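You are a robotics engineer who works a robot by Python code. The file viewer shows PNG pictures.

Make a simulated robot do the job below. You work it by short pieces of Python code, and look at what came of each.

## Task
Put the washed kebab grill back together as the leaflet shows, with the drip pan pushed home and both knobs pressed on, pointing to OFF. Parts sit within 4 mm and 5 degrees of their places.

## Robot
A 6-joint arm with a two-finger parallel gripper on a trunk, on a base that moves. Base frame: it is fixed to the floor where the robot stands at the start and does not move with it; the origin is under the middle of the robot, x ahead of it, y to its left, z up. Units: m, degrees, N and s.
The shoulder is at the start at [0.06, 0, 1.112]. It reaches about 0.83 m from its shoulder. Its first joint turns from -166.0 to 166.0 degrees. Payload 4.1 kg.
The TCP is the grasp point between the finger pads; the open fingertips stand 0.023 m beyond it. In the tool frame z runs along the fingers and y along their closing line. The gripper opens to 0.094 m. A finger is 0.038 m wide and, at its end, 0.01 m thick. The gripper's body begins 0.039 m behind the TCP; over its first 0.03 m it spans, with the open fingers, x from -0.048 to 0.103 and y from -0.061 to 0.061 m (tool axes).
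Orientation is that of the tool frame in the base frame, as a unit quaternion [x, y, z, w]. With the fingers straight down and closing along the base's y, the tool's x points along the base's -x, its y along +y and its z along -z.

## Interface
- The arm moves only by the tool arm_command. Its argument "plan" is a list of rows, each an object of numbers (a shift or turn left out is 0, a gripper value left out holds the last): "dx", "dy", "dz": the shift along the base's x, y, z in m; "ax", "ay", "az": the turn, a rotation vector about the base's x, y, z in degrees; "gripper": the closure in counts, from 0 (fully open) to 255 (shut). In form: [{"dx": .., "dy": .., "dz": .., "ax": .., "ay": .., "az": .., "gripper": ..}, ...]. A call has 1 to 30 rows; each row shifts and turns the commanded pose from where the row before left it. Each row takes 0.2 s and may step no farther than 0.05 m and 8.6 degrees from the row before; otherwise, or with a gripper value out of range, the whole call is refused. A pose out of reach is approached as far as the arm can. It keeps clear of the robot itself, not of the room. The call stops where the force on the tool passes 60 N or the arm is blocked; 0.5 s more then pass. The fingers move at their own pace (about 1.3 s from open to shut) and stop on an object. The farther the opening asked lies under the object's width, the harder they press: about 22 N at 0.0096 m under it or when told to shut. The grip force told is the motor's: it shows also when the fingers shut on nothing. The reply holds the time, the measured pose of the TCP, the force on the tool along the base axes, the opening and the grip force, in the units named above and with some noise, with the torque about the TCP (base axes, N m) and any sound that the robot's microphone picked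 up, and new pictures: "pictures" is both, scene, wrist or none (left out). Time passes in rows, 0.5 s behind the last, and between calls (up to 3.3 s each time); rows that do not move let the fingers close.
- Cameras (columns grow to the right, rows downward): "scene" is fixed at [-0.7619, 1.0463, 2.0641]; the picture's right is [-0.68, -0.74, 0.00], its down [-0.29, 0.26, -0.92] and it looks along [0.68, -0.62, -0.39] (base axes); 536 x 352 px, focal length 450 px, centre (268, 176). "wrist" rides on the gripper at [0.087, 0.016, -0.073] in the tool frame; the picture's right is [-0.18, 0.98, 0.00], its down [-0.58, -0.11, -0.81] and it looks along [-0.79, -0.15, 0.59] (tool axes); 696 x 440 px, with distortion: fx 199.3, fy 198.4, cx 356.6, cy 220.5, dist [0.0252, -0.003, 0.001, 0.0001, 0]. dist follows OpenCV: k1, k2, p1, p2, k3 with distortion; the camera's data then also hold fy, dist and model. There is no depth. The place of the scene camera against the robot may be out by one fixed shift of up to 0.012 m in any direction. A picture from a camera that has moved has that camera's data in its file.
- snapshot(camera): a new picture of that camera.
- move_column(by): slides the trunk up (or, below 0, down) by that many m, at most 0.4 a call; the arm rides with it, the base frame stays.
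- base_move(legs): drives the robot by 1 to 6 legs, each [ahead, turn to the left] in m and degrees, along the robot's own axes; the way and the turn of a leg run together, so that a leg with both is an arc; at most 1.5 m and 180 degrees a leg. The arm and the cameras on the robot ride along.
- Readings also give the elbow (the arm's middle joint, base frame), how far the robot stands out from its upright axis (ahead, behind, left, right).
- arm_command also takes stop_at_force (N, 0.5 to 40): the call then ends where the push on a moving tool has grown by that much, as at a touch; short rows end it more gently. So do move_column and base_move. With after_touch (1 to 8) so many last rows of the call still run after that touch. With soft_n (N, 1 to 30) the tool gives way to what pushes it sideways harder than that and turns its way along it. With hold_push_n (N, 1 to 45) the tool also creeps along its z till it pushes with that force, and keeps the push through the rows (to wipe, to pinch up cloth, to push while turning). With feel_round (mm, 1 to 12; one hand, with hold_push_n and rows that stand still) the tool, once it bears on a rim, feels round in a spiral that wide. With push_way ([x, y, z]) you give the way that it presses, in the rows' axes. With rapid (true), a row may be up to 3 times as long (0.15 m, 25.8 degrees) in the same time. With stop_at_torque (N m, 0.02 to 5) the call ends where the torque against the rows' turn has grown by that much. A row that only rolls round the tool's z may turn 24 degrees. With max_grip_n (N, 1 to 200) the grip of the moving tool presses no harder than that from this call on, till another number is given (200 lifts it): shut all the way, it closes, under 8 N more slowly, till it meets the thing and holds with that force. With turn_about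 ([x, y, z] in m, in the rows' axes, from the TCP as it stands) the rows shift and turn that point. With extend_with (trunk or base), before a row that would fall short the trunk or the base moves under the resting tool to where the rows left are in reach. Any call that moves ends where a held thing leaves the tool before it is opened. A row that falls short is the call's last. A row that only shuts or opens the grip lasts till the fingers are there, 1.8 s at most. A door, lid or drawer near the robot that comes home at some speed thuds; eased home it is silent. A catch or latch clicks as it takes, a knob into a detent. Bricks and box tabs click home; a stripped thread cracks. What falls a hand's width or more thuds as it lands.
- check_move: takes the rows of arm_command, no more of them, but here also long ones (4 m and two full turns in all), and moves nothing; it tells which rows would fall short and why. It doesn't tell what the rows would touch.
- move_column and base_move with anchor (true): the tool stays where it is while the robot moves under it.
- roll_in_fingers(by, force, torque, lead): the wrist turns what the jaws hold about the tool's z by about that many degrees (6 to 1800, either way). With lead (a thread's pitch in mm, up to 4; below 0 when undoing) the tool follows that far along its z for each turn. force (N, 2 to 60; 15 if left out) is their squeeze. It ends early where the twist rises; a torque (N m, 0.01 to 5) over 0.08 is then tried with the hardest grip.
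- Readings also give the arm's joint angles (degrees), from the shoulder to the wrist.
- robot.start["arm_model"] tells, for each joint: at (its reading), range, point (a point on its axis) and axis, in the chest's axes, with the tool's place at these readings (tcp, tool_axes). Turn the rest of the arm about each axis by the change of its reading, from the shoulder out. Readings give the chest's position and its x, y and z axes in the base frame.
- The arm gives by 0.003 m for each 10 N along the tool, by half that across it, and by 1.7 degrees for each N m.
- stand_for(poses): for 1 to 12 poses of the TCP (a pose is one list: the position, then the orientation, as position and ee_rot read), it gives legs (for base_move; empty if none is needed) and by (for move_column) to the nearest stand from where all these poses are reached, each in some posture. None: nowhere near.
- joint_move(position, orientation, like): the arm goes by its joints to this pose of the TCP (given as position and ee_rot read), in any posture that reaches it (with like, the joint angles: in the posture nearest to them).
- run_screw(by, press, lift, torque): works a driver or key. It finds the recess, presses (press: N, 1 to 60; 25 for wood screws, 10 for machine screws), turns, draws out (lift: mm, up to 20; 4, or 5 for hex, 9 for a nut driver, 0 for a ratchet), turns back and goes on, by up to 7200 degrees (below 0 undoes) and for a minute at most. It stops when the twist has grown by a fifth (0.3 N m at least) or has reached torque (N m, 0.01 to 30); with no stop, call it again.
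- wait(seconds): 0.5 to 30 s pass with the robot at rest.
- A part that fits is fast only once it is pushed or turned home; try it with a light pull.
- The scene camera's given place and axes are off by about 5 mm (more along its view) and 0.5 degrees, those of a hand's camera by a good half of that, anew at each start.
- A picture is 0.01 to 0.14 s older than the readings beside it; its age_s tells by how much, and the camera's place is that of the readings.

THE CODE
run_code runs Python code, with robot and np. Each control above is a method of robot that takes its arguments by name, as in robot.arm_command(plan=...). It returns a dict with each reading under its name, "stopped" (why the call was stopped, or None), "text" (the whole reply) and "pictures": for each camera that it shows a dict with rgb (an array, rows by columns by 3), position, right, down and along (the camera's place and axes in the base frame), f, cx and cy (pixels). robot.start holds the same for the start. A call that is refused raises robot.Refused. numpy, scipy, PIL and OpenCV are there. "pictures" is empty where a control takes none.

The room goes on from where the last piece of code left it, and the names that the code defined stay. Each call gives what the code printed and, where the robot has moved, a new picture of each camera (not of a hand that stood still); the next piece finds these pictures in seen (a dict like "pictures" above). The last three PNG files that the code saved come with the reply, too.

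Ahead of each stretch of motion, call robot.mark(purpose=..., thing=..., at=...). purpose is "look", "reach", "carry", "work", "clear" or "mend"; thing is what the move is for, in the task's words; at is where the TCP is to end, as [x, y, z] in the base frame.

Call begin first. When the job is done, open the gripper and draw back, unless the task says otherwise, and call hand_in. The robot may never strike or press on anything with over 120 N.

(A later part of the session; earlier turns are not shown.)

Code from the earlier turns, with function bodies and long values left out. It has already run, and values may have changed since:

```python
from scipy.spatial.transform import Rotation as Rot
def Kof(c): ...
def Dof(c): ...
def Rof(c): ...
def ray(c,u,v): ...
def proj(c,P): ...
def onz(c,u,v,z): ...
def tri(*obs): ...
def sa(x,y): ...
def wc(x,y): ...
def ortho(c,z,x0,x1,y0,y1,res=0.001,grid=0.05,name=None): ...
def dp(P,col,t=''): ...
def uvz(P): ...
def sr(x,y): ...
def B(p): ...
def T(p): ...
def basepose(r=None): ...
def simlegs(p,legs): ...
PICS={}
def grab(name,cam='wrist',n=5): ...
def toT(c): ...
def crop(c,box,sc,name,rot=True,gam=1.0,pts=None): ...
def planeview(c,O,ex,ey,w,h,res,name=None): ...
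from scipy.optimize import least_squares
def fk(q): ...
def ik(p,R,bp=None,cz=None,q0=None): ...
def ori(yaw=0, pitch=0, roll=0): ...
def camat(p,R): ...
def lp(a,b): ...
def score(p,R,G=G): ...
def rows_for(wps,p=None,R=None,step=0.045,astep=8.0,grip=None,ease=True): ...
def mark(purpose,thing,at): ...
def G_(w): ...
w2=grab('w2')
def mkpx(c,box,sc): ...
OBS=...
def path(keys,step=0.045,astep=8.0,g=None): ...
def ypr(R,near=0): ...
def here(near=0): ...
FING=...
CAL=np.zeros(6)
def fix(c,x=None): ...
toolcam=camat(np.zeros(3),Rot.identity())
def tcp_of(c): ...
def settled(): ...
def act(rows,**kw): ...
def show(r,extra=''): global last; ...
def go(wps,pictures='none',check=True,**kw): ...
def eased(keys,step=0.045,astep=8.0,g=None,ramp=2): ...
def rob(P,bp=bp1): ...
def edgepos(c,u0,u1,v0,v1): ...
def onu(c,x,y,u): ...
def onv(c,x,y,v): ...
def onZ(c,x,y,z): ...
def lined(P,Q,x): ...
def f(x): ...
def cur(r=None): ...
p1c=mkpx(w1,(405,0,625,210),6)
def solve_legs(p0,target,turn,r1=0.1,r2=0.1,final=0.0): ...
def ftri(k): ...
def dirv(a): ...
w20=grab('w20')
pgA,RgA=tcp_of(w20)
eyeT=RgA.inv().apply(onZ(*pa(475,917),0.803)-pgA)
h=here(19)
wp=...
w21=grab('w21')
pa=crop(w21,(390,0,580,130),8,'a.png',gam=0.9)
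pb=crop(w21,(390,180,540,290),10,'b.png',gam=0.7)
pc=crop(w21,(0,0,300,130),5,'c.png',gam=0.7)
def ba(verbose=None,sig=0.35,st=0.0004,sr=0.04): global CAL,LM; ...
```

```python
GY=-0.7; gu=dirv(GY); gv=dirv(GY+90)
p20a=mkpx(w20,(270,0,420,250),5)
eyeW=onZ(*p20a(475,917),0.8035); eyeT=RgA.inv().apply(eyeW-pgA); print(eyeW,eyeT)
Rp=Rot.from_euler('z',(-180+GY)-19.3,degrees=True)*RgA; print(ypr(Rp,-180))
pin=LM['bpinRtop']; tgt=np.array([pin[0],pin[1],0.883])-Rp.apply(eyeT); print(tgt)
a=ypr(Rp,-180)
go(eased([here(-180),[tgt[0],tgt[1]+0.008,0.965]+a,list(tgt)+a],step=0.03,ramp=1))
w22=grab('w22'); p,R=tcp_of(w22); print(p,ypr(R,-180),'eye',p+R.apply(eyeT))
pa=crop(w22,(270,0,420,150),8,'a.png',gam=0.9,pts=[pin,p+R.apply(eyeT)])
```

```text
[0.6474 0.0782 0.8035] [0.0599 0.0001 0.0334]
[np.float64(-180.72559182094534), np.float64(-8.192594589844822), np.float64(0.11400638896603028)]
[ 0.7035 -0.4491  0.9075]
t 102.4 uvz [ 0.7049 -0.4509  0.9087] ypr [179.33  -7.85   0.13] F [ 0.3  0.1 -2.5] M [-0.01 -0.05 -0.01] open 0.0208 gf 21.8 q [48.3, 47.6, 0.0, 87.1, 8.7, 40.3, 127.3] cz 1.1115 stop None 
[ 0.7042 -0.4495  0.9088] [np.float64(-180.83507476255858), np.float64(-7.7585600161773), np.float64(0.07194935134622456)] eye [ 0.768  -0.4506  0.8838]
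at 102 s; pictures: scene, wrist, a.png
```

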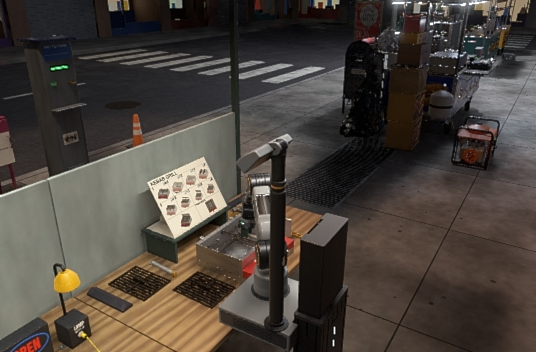

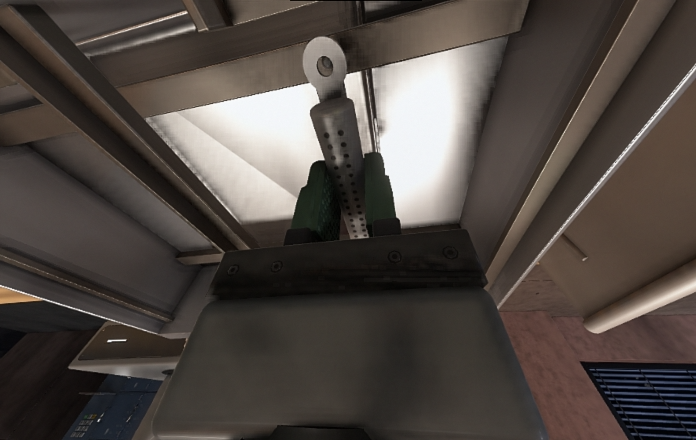

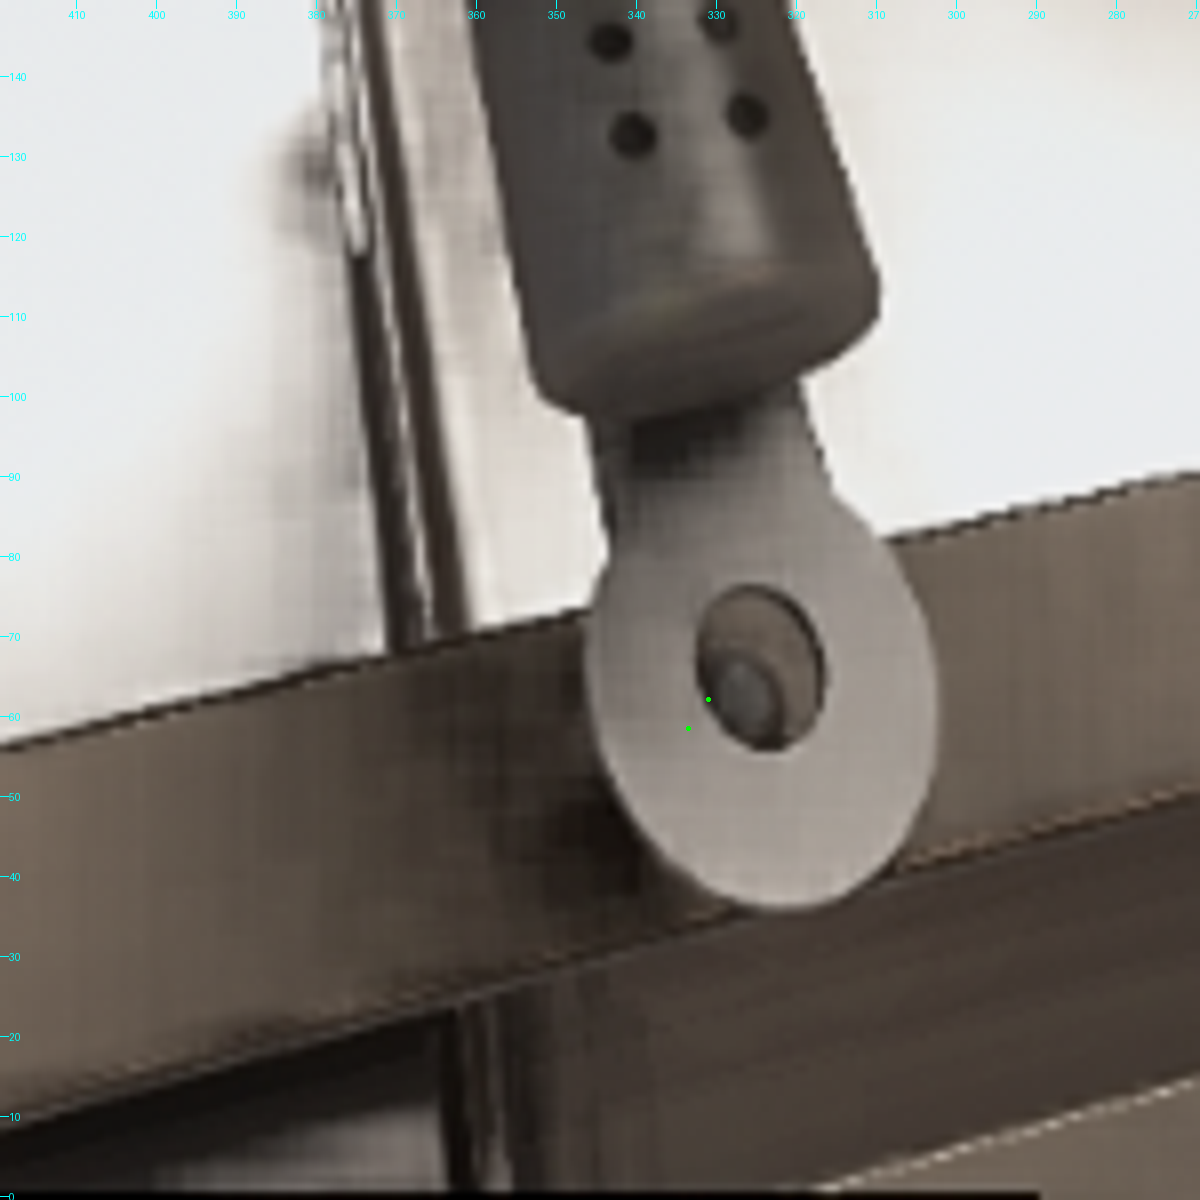

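```python
_crop=crop
def crop(c,box,sc,name,rot=True,gam=1.0,pts=None):
    f=_crop(fix(c),box,sc,name,rot,gam,pts)
    return lambda x,y:(c,)+f(x,y)[1:]
t1=np.array([pin[0],pin[1],0.876])-Rp.apply(eyeT); t2=t1-[0,0,0.024]
go([(t1,Rp),(t2,Rp)],step=0.003,stop_at_force=6)
w23=grab('w23'); p,R=tcp_of(w23); print(p,ypr(R,-180),'eye',p+R.apply(eyeT))
pa=crop(w23,(270,0,420,150),8,'a.png',gam=0.9,pts=[pin,p+R.apply(eyeT)])
```

```text
t 104.9 uvz [ 0.7045 -0.4488  0.886 ] ypr [179.45  -8.34  -0.03] F [ 0.1 -0.1  1.5] M [-0.01  0.16 -0.03] open 0.0208 gf 22.3 q [48.5, 50.2, 0.0, 87.0, 10.2, 37.7, 125.4] cz 1.1114 stop stopped in row 10: the force on the tool changed by as much as was asked; the commanded po 
[ 0.7037 -0.4487  0.8856] [np.float64(-180.61281339557078), np.float64(-8.405352323508826), np.float64(-0.15209198978814792)] eye [ 0.7678 -0.4494  0.8613]
at 105 s; pictures: scene, wrist, a.png
```

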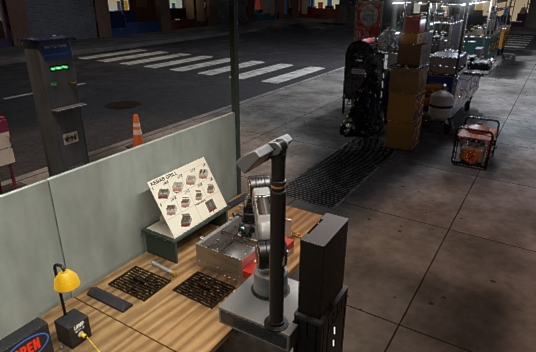

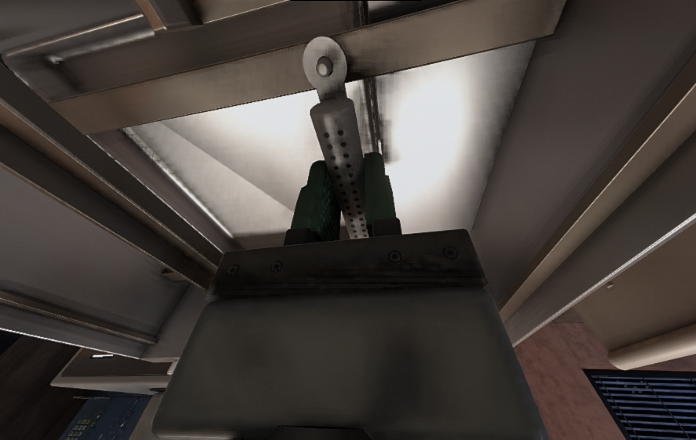

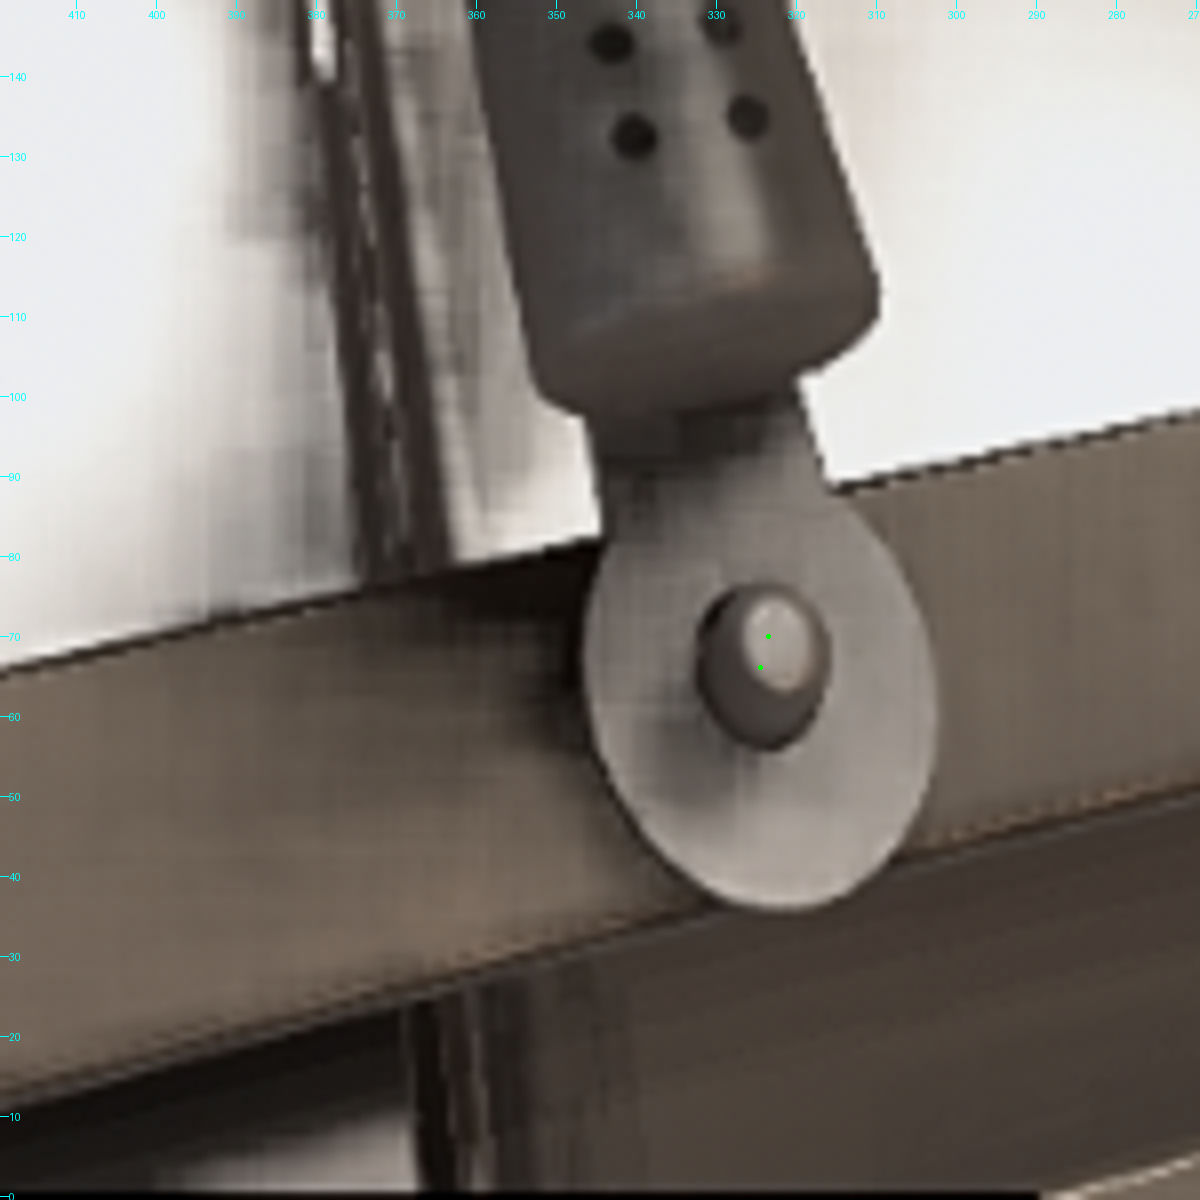

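```python
p2a=mkpx(w2,(195,0,400,210),6)
for z in (0.854,0.858):
    print(z,'w23 front edge',onZ(*pa(1100,433),z),onZ(*pa(200,622),z),'back edge',onZ(*pa(1100,820),z))
print('w2 bar front top edge',onu(*p2a(450,366),0.7585),onu(*p2a(250,391),0.759), 'back edge',onu(*p2a(450,320),0.7765))
```

```text
0.854 w23 front edge [ 0.7593 -0.4219  0.854 ] [ 0.7584 -0.4813  0.854 ] back edge [ 0.7772 -0.4309  0.854 ]
0.858 w23 front edge [ 0.76   -0.4235  0.858 ] [ 0.7591 -0.481   0.858 ] back edge [ 0.7773 -0.4322  0.858 ]
w2 bar front top edge [ 0.7585 -0.4939  0.8547] [ 0.759  -0.4218  0.8587] back edge [ 0.7765 -0.4996  0.8543]
at 105 s; pictures: none, as the robot has not moved
```

```python
L=lambda u,z:[[u+(v+0.45)*0.0122,v,z] for v in np.linspace(-0.54,-0.40,6)]
crop(w2,(290,130,390,180),14,'a.png',gam=0.8,pts=L(0.7585,0.857)+L(0.7765,0.857)+[[0.7675,-0.4501,0.857],pin]);
```

```text
at 105 s; pictures: a.png
```

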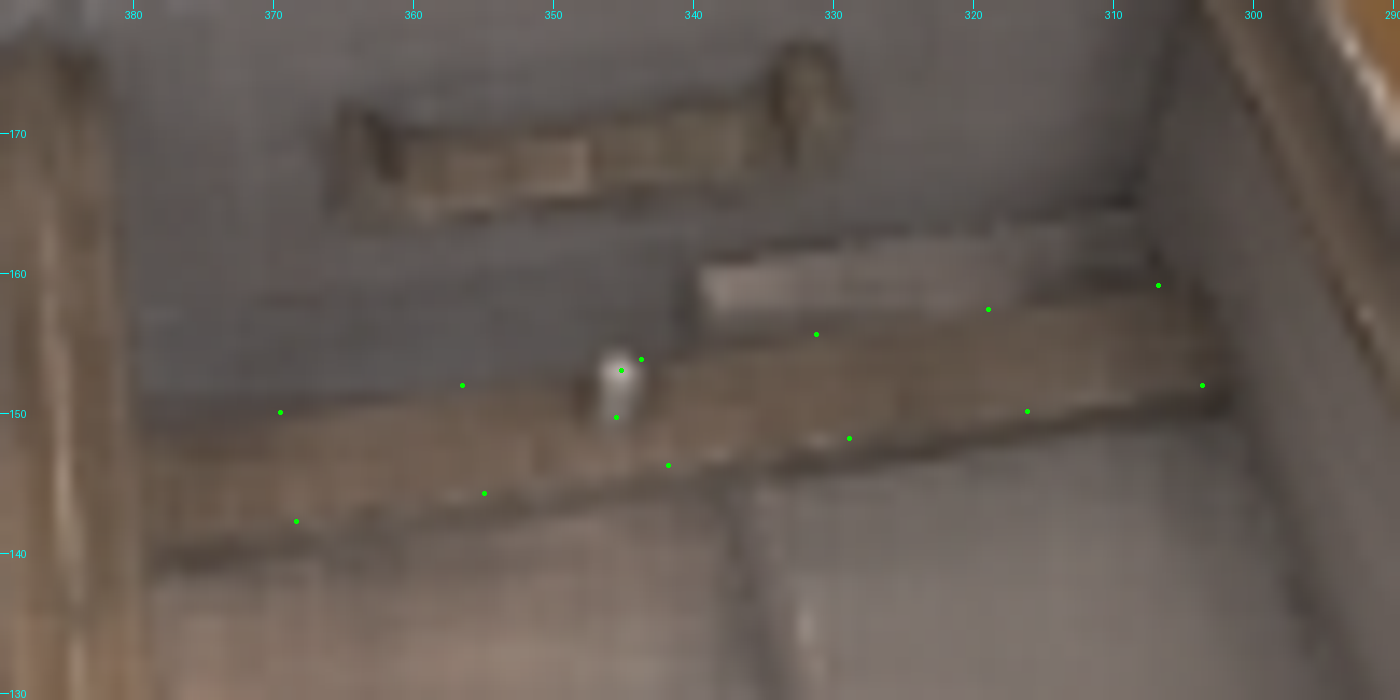

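```python
tc=fix(toolcam)
for px in [(223,252),(465,229),(204,299),(487,284)]:
    o,d=ray(tc,*px); print(px,[(o+d*(z-o[2])/d[2]).round(3).tolist() for z in(-0.039,-0.05,-0.06)])
mark('clear','burner',[0.704,-0.449,0.97])
act([dict(g=G_(0.042))])
h=here(-180)
wp=eased([h,[h[0],h[1],0.93]+h[3:],[0.715,-0.42,1.0,-168,-8,0]],ramp=1,step=0.04)
go(wp)
w24=grab('w24')
pa=crop(w24,(200,0,520,250),4.5,'a.png',gam=0.9)
```

```text
(223, 252) [[0.024, -0.049, -0.039], [0.042, -0.029, -0.05], [0.059, -0.012, -0.06]]
(465, 229) [[0.024, 0.047, -0.039], [0.042, 0.04, -0.05], [0.059, 0.033, -0.06]]
(204, 299) [[-0.036, -0.111, -0.039], [-0.001, -0.075, -0.05], [0.031, -0.041, -0.06]]
(487, 284) [[-0.039, 0.074, -0.039], [-0.003, 0.059, -0.05], [0.029, 0.045, -0.06]]
t 105.8 uvz [ 0.7037 -0.448   0.8857] ypr [179.45  -8.34  -0.03] F [ 0.1 -0.5  0.5] M [-0.    0.02  0.04] open 0.0426 gf 0.1 q [48.5, 50.1, 0.0, 87.3, 10.3, 37.5, 125.4] cz 1.1115 stop None 
   >> mean force: [0.12, -0.09, 0.25]
t 107.1 uvz [ 0.717  -0.422   1.0012] ypr [-168.03   -8.01    0.1 ] F [0.3 0.7 0.3] M [-0.    0.06  0.  ] open 0.0426 gf 0.0 q [45.6, 36.6, 0.0, 88.5, 8.6, 50.8, 118.4] cz 1.1114 stop None
at 107 s; pictures: scene, wrist, a.png
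```

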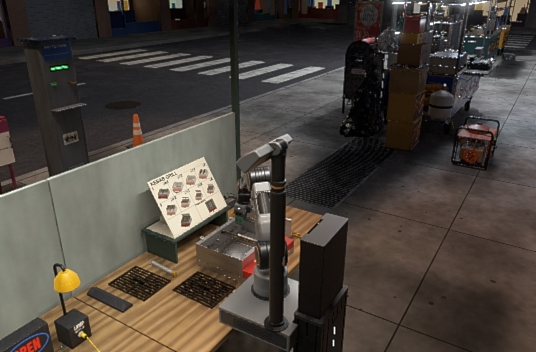

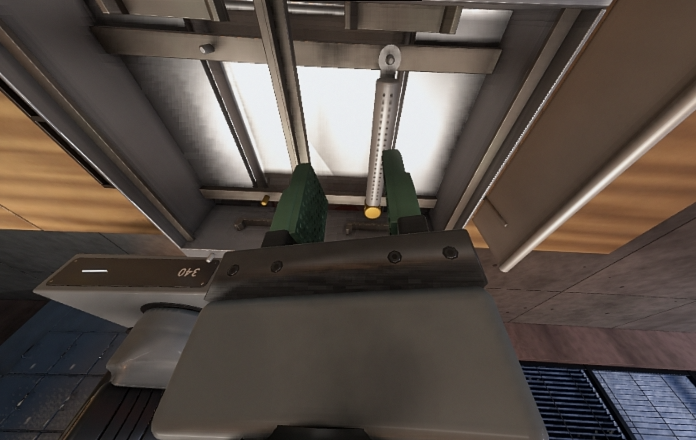

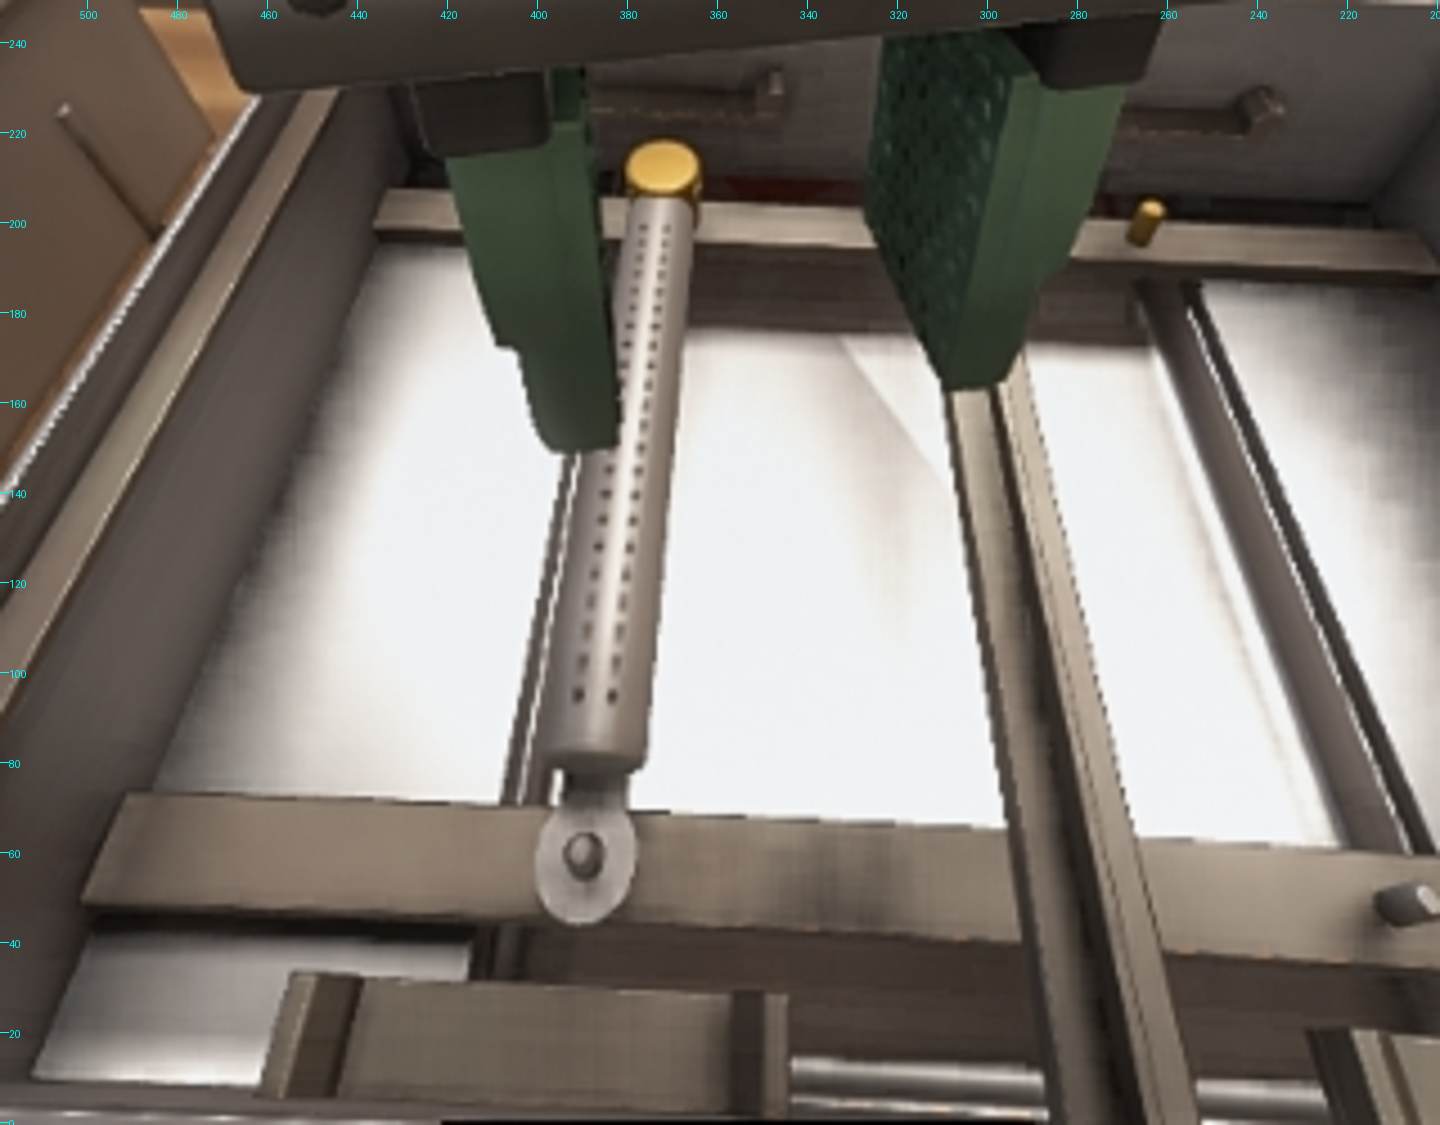

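```python
OBS['jetLtop'].append(pa(1152,208)); OBS['bpinLtop'].append(pa(1425,897)); OBS['bpinRtop'].append(pa(581,848))
print('collar top',onu(*pa(662,166),0.5978),ftri('jetLtop'),ftri('bpinLtop'))
p24w=pa
mark('reach','burner',[0.92,-0.083,0.828])
wp=eased([here(-168),[0.76,-0.27,1.02,-100,-8,0],[0.83,-0.09,1.0,-30,-8,0],[0.885,-0.068,0.97,-6,-8,0]],ramp=1)
print(len(wp)); go(wp)
w25=grab('w25')
pa=crop(w25,(200,0,520,250),4.5,'a.png',gam=0.8)
```

```text
collar top [ 0.5978 -0.4486  0.8814] (array([ 0.5991, -0.2879,  0.8708]), [[-0.4, -0.3], [-0.4, 0.2], [-0.6, 0.0]]) (array([ 0.7697, -0.2902,  0.8698]), [[-0.5, -0.1], [0.1, -0.1], [-0.1, -0.3], [-1.4, -0.4]])
22
t 111.9 uvz [ 0.8838 -0.068   0.9695] ypr [-6.   -8.07 -0.1 ] F [ 0.2 -0.4  0.5] M [-0.   -0.01  0.01] open 0.0426 gf 0.1 q [1.4, 52.1, 0.0, 66.6, 0.8, 69.4, 5.4] cz 1.1115 stop None
at 112 s; pictures: scene, wrist, a.png
```

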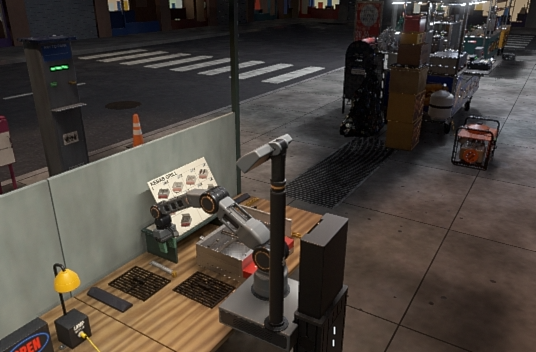

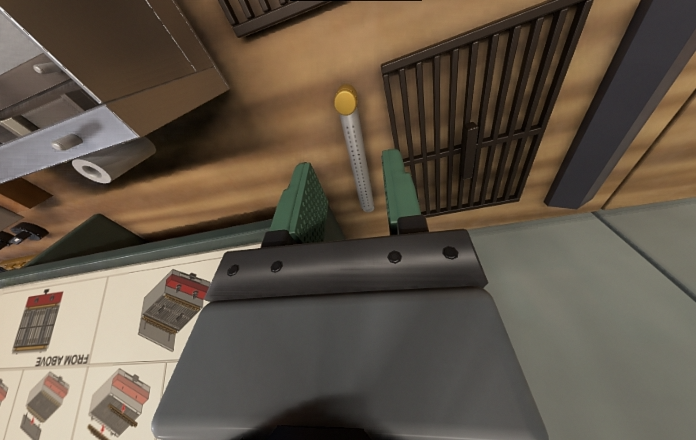

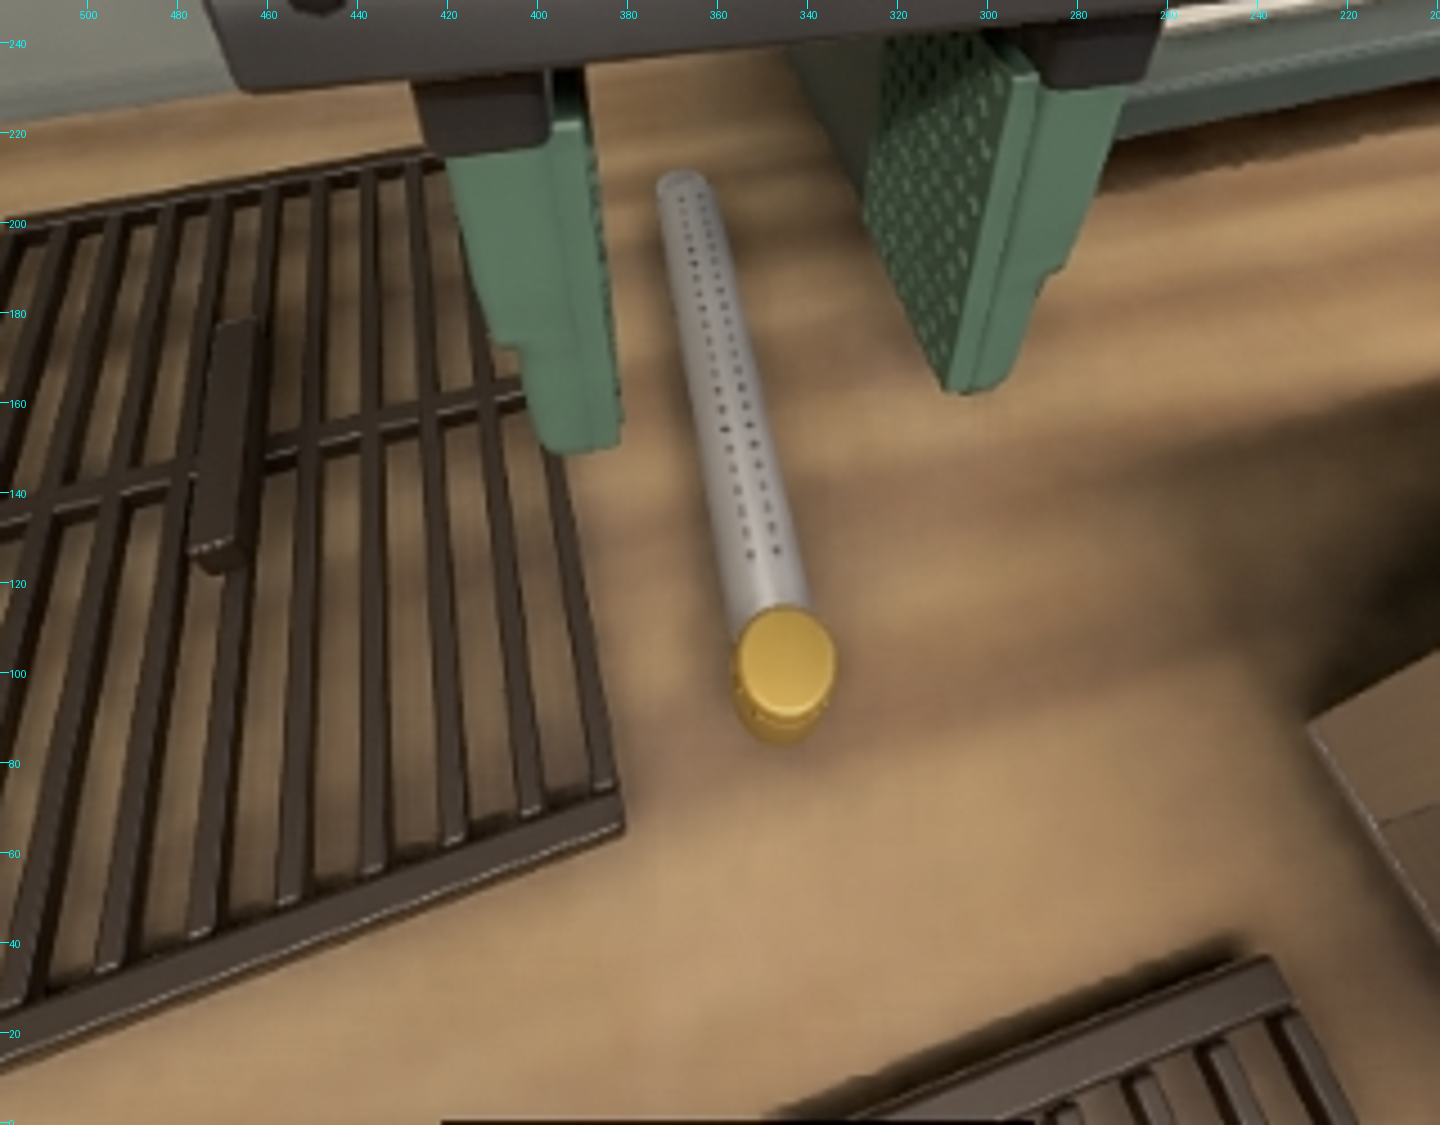

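```python
OBS['B_collar'].append(pa(787,661))
print(ftri('B_collar'))
m1=(onZ(*pa(750,555),0.8225)+onZ(*pa(776,550),0.8225))/2; m2=(onZ(*pa(681,199),0.8225)+onZ(*pa(700,196),0.8225))/2; cB=onZ(*pa(787,661),0.8245)
print(cB,m1,m2,np.degrees(np.arctan2(*(m2-m1)[1::-1])),np.degrees(np.arctan2(*(m2-cB)[1::-1])))
ortho(fix(w25),0.808,0.82,1.12,-0.12,0.27,res=0.0003,grid=0.02,name='a.png')
pb=crop(w25,(0,40,180,220),7,'b.png',gam=0.8)
pc=crop(w25,(520,0,696,230),5,'c.png',gam=0.7)
```

```text
(array([ 0.8641, -0.0764,  0.824 ]), [[0.1, 0.4], [-0.3, -0.1], [0.1, -0.5]])
[ 0.8644 -0.0766  0.8245] [ 0.8898 -0.079   0.8225] [ 1.0121 -0.0916  0.8225] -5.8703574711084965 -5.800445221696853
at 112 s; pictures: a.png, b.png, c.png
```

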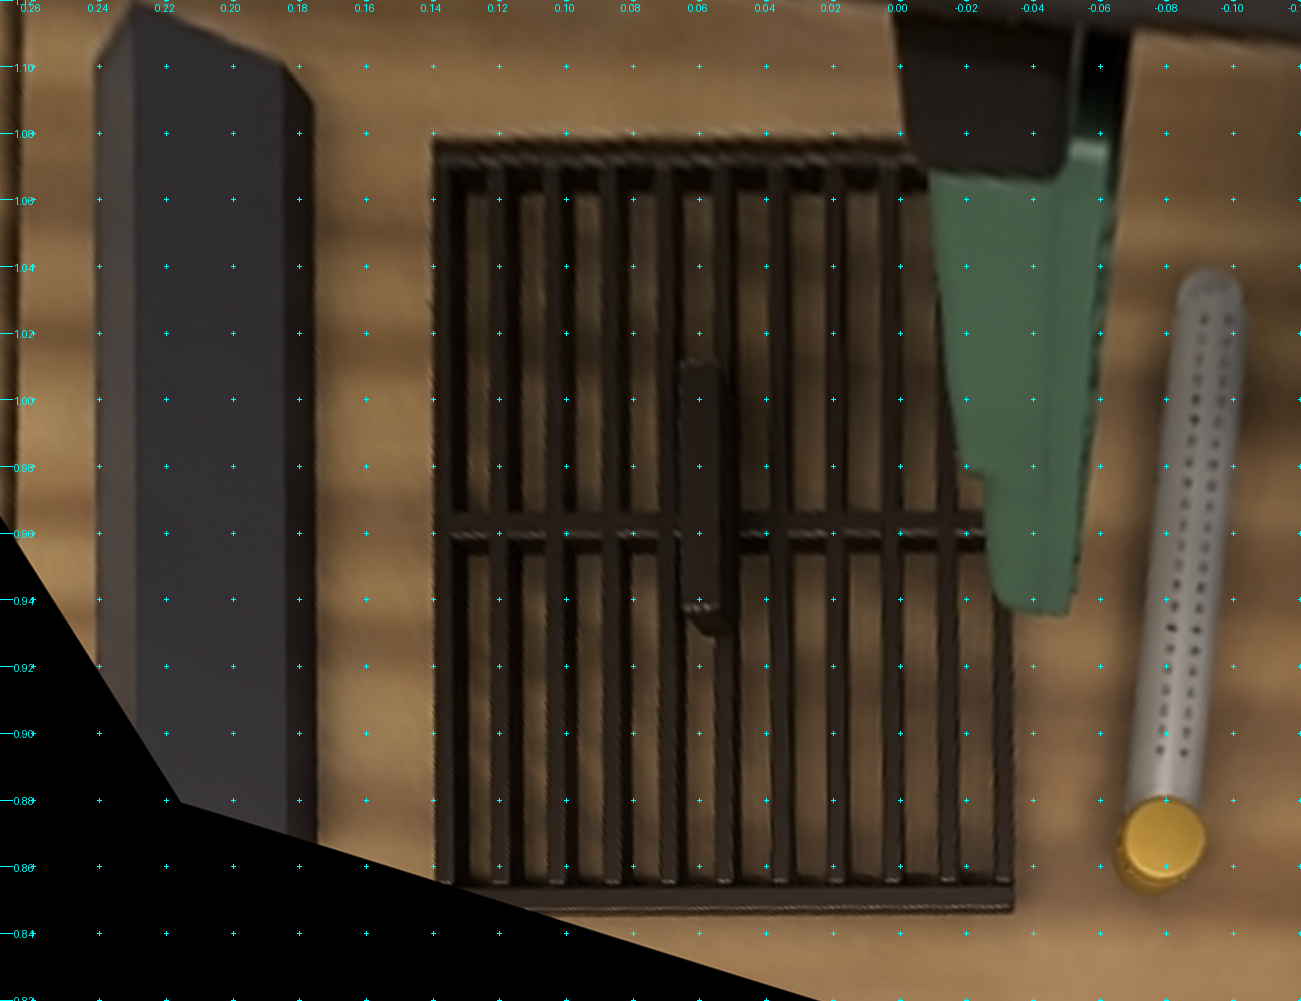

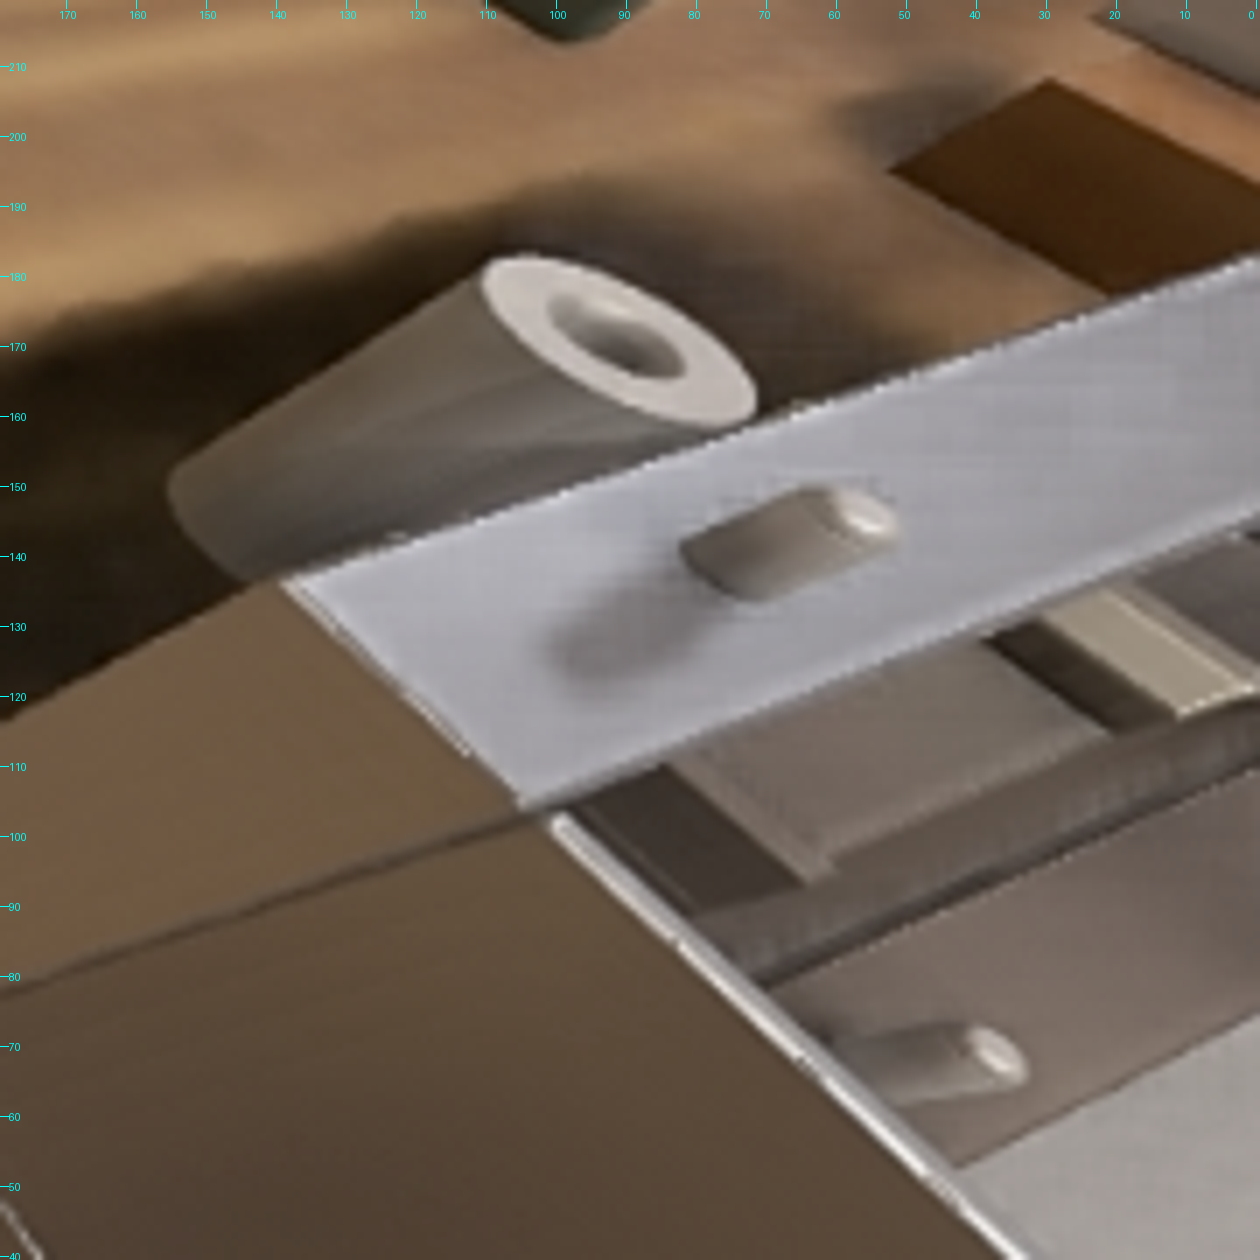

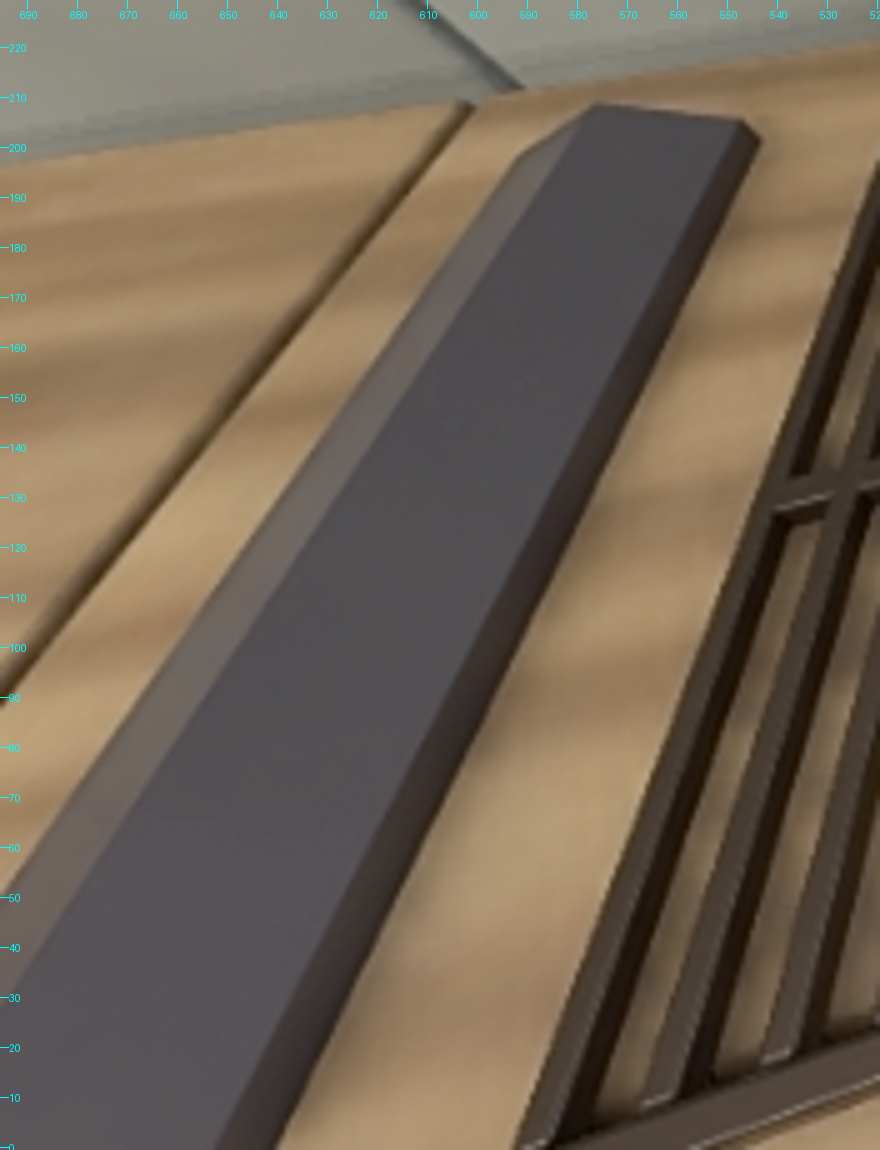

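```python
OBS['sockL']=[pb(618,338),p1c(410,153)]; OBS['rimpinBL'].append(pb(864,512)); OBS['bpinLtop'].append(pb(996,1052)); OBS['rimBL'].append(pb(279,582))
p25c=pc; p25w=pa
gB=np.array([0.8643,-0.0765,0])+0.058*dirv(-5.85); gB[2]=0.8275
go(eased([here(),[gB[0]-0.012,gB[1]+0.006,0.91,-5.85,-8,0],[gB[0],gB[1]+0.001,0.85,-5.85,-8,0]],step=0.02,ramp=1,g=G_(0.04)))
go([(gB,ori(-5.85,-8))],step=0.005,stop_at_force=5)
p,R=cur(); print(p,ypr(R))
```

```text
t 113.8 uvz [ 0.9249 -0.0791  0.8508] ypr [-6.   -8.07 -0.1 ] F [-0.7 -0.3  0.3] M [0.   0.01 0.01] open 0.0395 gf 0.0 q [2.3, 74.8, 0.0, 44.5, 0.6, 68.7, 4.5] cz 1.1115 stop None 
t 115.3 uvz [ 0.9223 -0.0826  0.8293] ypr [-5.52 -7.46  0.22] F [ 0.4 -0.5  0.5] M [-0.    0.03  0.  ] open 0.0395 gf 0.0 q [2.7, 76.9, 0.0, 44.4, 0.8, 66.3, 3.5] cz 1.1115 stop None 
[ 0.9208 -0.0827  0.8274] [np.float64(-5.343009451137495), np.float64(-7.728766801085515), np.float64(0.32178197763384875)]
at 115 s; pictures: scene, wrist
```

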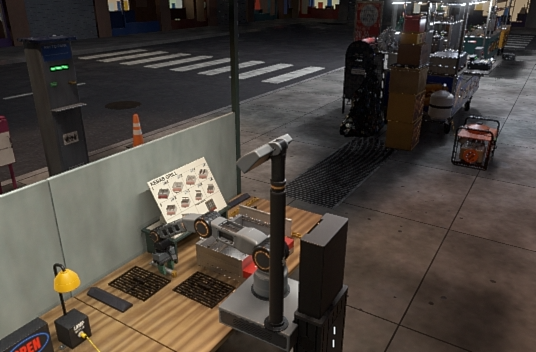

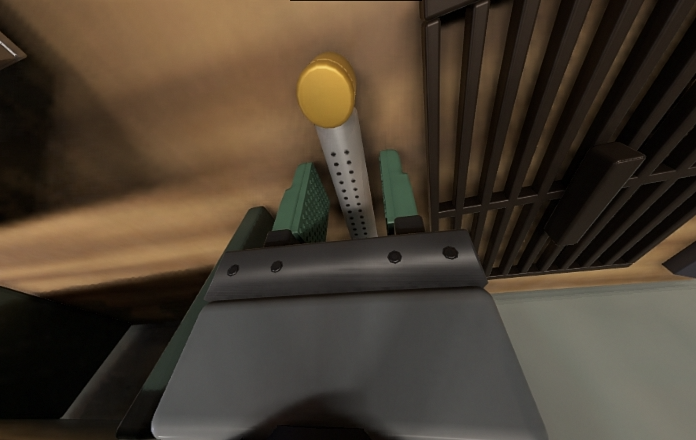

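```python
act([dict(g=255)])
w26=grab('w26'); pgB,RgB=tcp_of(w26); print(pgB,ypr(RgB))
pa=crop(w26,(270,30,420,250),6,'a.png',gam=0.9)
```

```text
t 116.3 uvz [ 0.9222 -0.0827  0.8295] ypr [-5.42 -7.47  0.12] F [-0.2  0.5  0.2] M [0.   0.12 0.03] open 0.0214 gf 21.6 q [2.8, 76.9, 0.0, 44.4, 0.8, 66.3, 3.5] cz 1.1115 stop None 
   >> mean force: [0.1, 0.27, -0.09]
[ 0.9208 -0.0828  0.8276] [np.float64(-5.3411810310581975), np.float64(-7.706356274951621), np.float64(0.29829959971316383)]
at 116 s; pictures: scene, wrist, a.png
```

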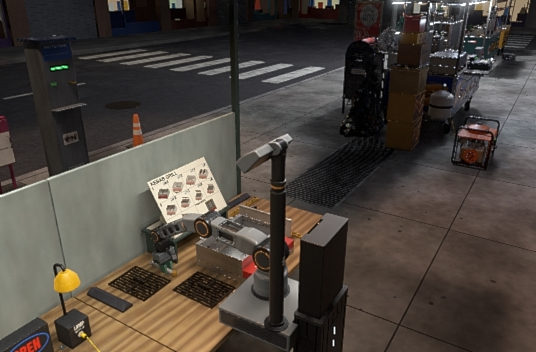

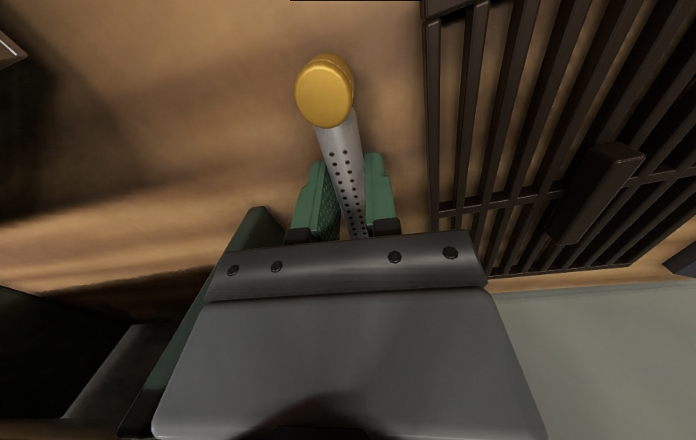

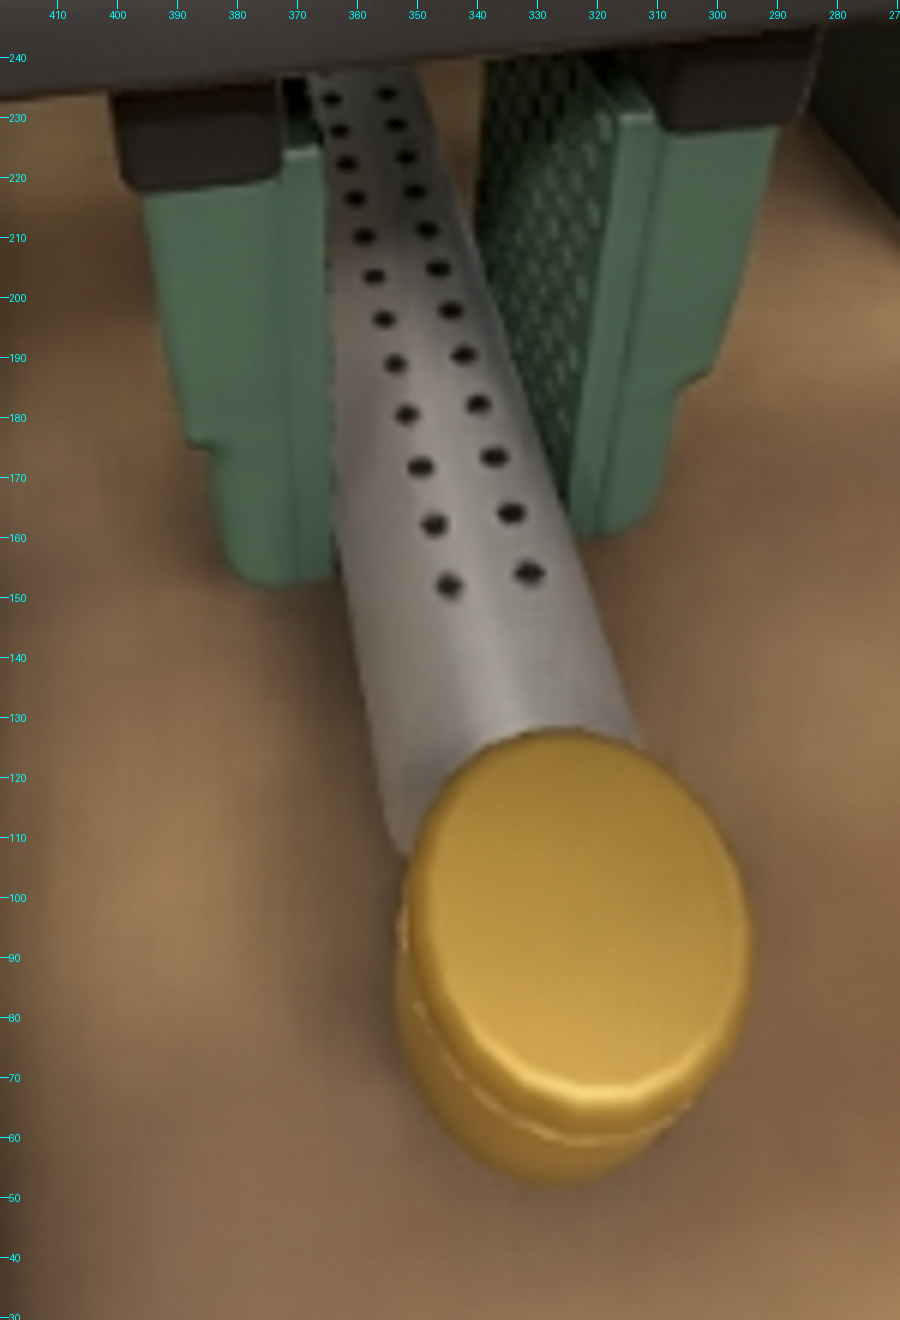

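```python
def circ(P):
    P=np.array(P); A=np.c_[2*P[:,0],2*P[:,1],np.ones(len(P))]; x=np.linalg.lstsq(A,(P[:,:2]**2).sum(1),rcond=None)[0]; return np.array([x[0],x[1],P[:,2].mean()]),np.sqrt(x[2]+x[0]**2+x[1]**2)
c1,r1=circ([onZ(*pa(*xy),0.8235) for xy in [(560,728),(480,752),(425,820),(408,900),(430,1010),(510,1100),(600,1120),(690,1090),(745,1000),(752,930),(720,820),(640,748)]])
c2,r2=circ([onZ(*pa(*xy),0.800) for xy in [(396,1010),(420,1090),(480,1160),(550,1184),(620,1165),(680,1115)]])
print(c1,r1,c2,r2)
m1=(onZ(*pa(449,586),0.8225)+onZ(*pa(529,573),0.8225))/2; m2=(onZ(*pa(333,98),0.8225)+onZ(*pa(387,93),0.8225))/2
aB=np.degrees(np.arctan2(*(m2-m1)[1::-1])); print(aB,np.degrees(np.arctan2(*(m2-c1)[1::-1])),RgB.inv().apply(m1-pgB),RgB.inv().apply(m2-pgB),RgB.inv().apply(c1-pgB))
a1=(onZ(*p20a(396,584),0.8225)+onZ(*p20a(467,572),0.8225))/2; a2=(onZ(*p20a(273,72),0.8225)+onZ(*p20a(319,68),0.8225))/2
print('A',np.degrees(np.arctan2(*(a2-a1)[1::-1])),ypr(RgA),RgA.inv().apply(a1-pgA),RgA.inv().apply(a2-pgA))
ba(['jetLtop','jetRtop','bpinLtop','bpinRtop','sockL','rimpinBL','pinFRtop'])
```

```text
[ 0.8649 -0.0775  0.8235] 0.011832405319452547 [ 0.8651 -0.078   0.8   ] 0.012567710230274844
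-5.5077577272756155 -5.531873211613819 [ 0.0305 -0.      0.0093] [-0.0334 -0.0002  0.0006] [0.0551 0.     0.0116]
A 19.29993079712934 [np.float64(19.274408179054646), np.float64(-8.192594589844822), np.float64(0.11400638896603506)] [ 0.0397 -0.0001  0.0113] [-0.0358 -0.      0.0004]
cam in tool [ 0.0892  0.0206 -0.0785] dt [ 3.4812  2.4824 -5.4501] +- [0.2093 0.6678 0.6834] drot [ 0.0004 -0.0472 -0.0293] fing [ 0.018   0.023  -0.0177  0.0178 -0.0278  0.001 ] rms 0.6719890668081318
Traceback (most recent call last):
  File "code60", line 11, in <module>
    ba(['jetLtop','jetRtop','bpinLtop','bpinRtop','sockL','rimpinBL','pinFRtop'])
    ~~^^^^^^^^^^^^^^^^^^^^^^^^^^^^^^^^^^^^^^^^^^^^^^^^^^^^^^^^^^^^^^^^^^^^^^^^^^^
  File "code50", line 32, in ba
    for k in (names if verbose is True else verbose or []): print(k,LM[k],(SD[k]*1000).round(1),[(c['name'],np.round(proj(fix(c),LM[k])[0]-[u,v],1).tolist()) for c,u,v in OBS[k]])
                                                                                                  ~^^^^^^^^
KeyError: 'name'
at 116 s; pictures: none, as the robot has not moved
```

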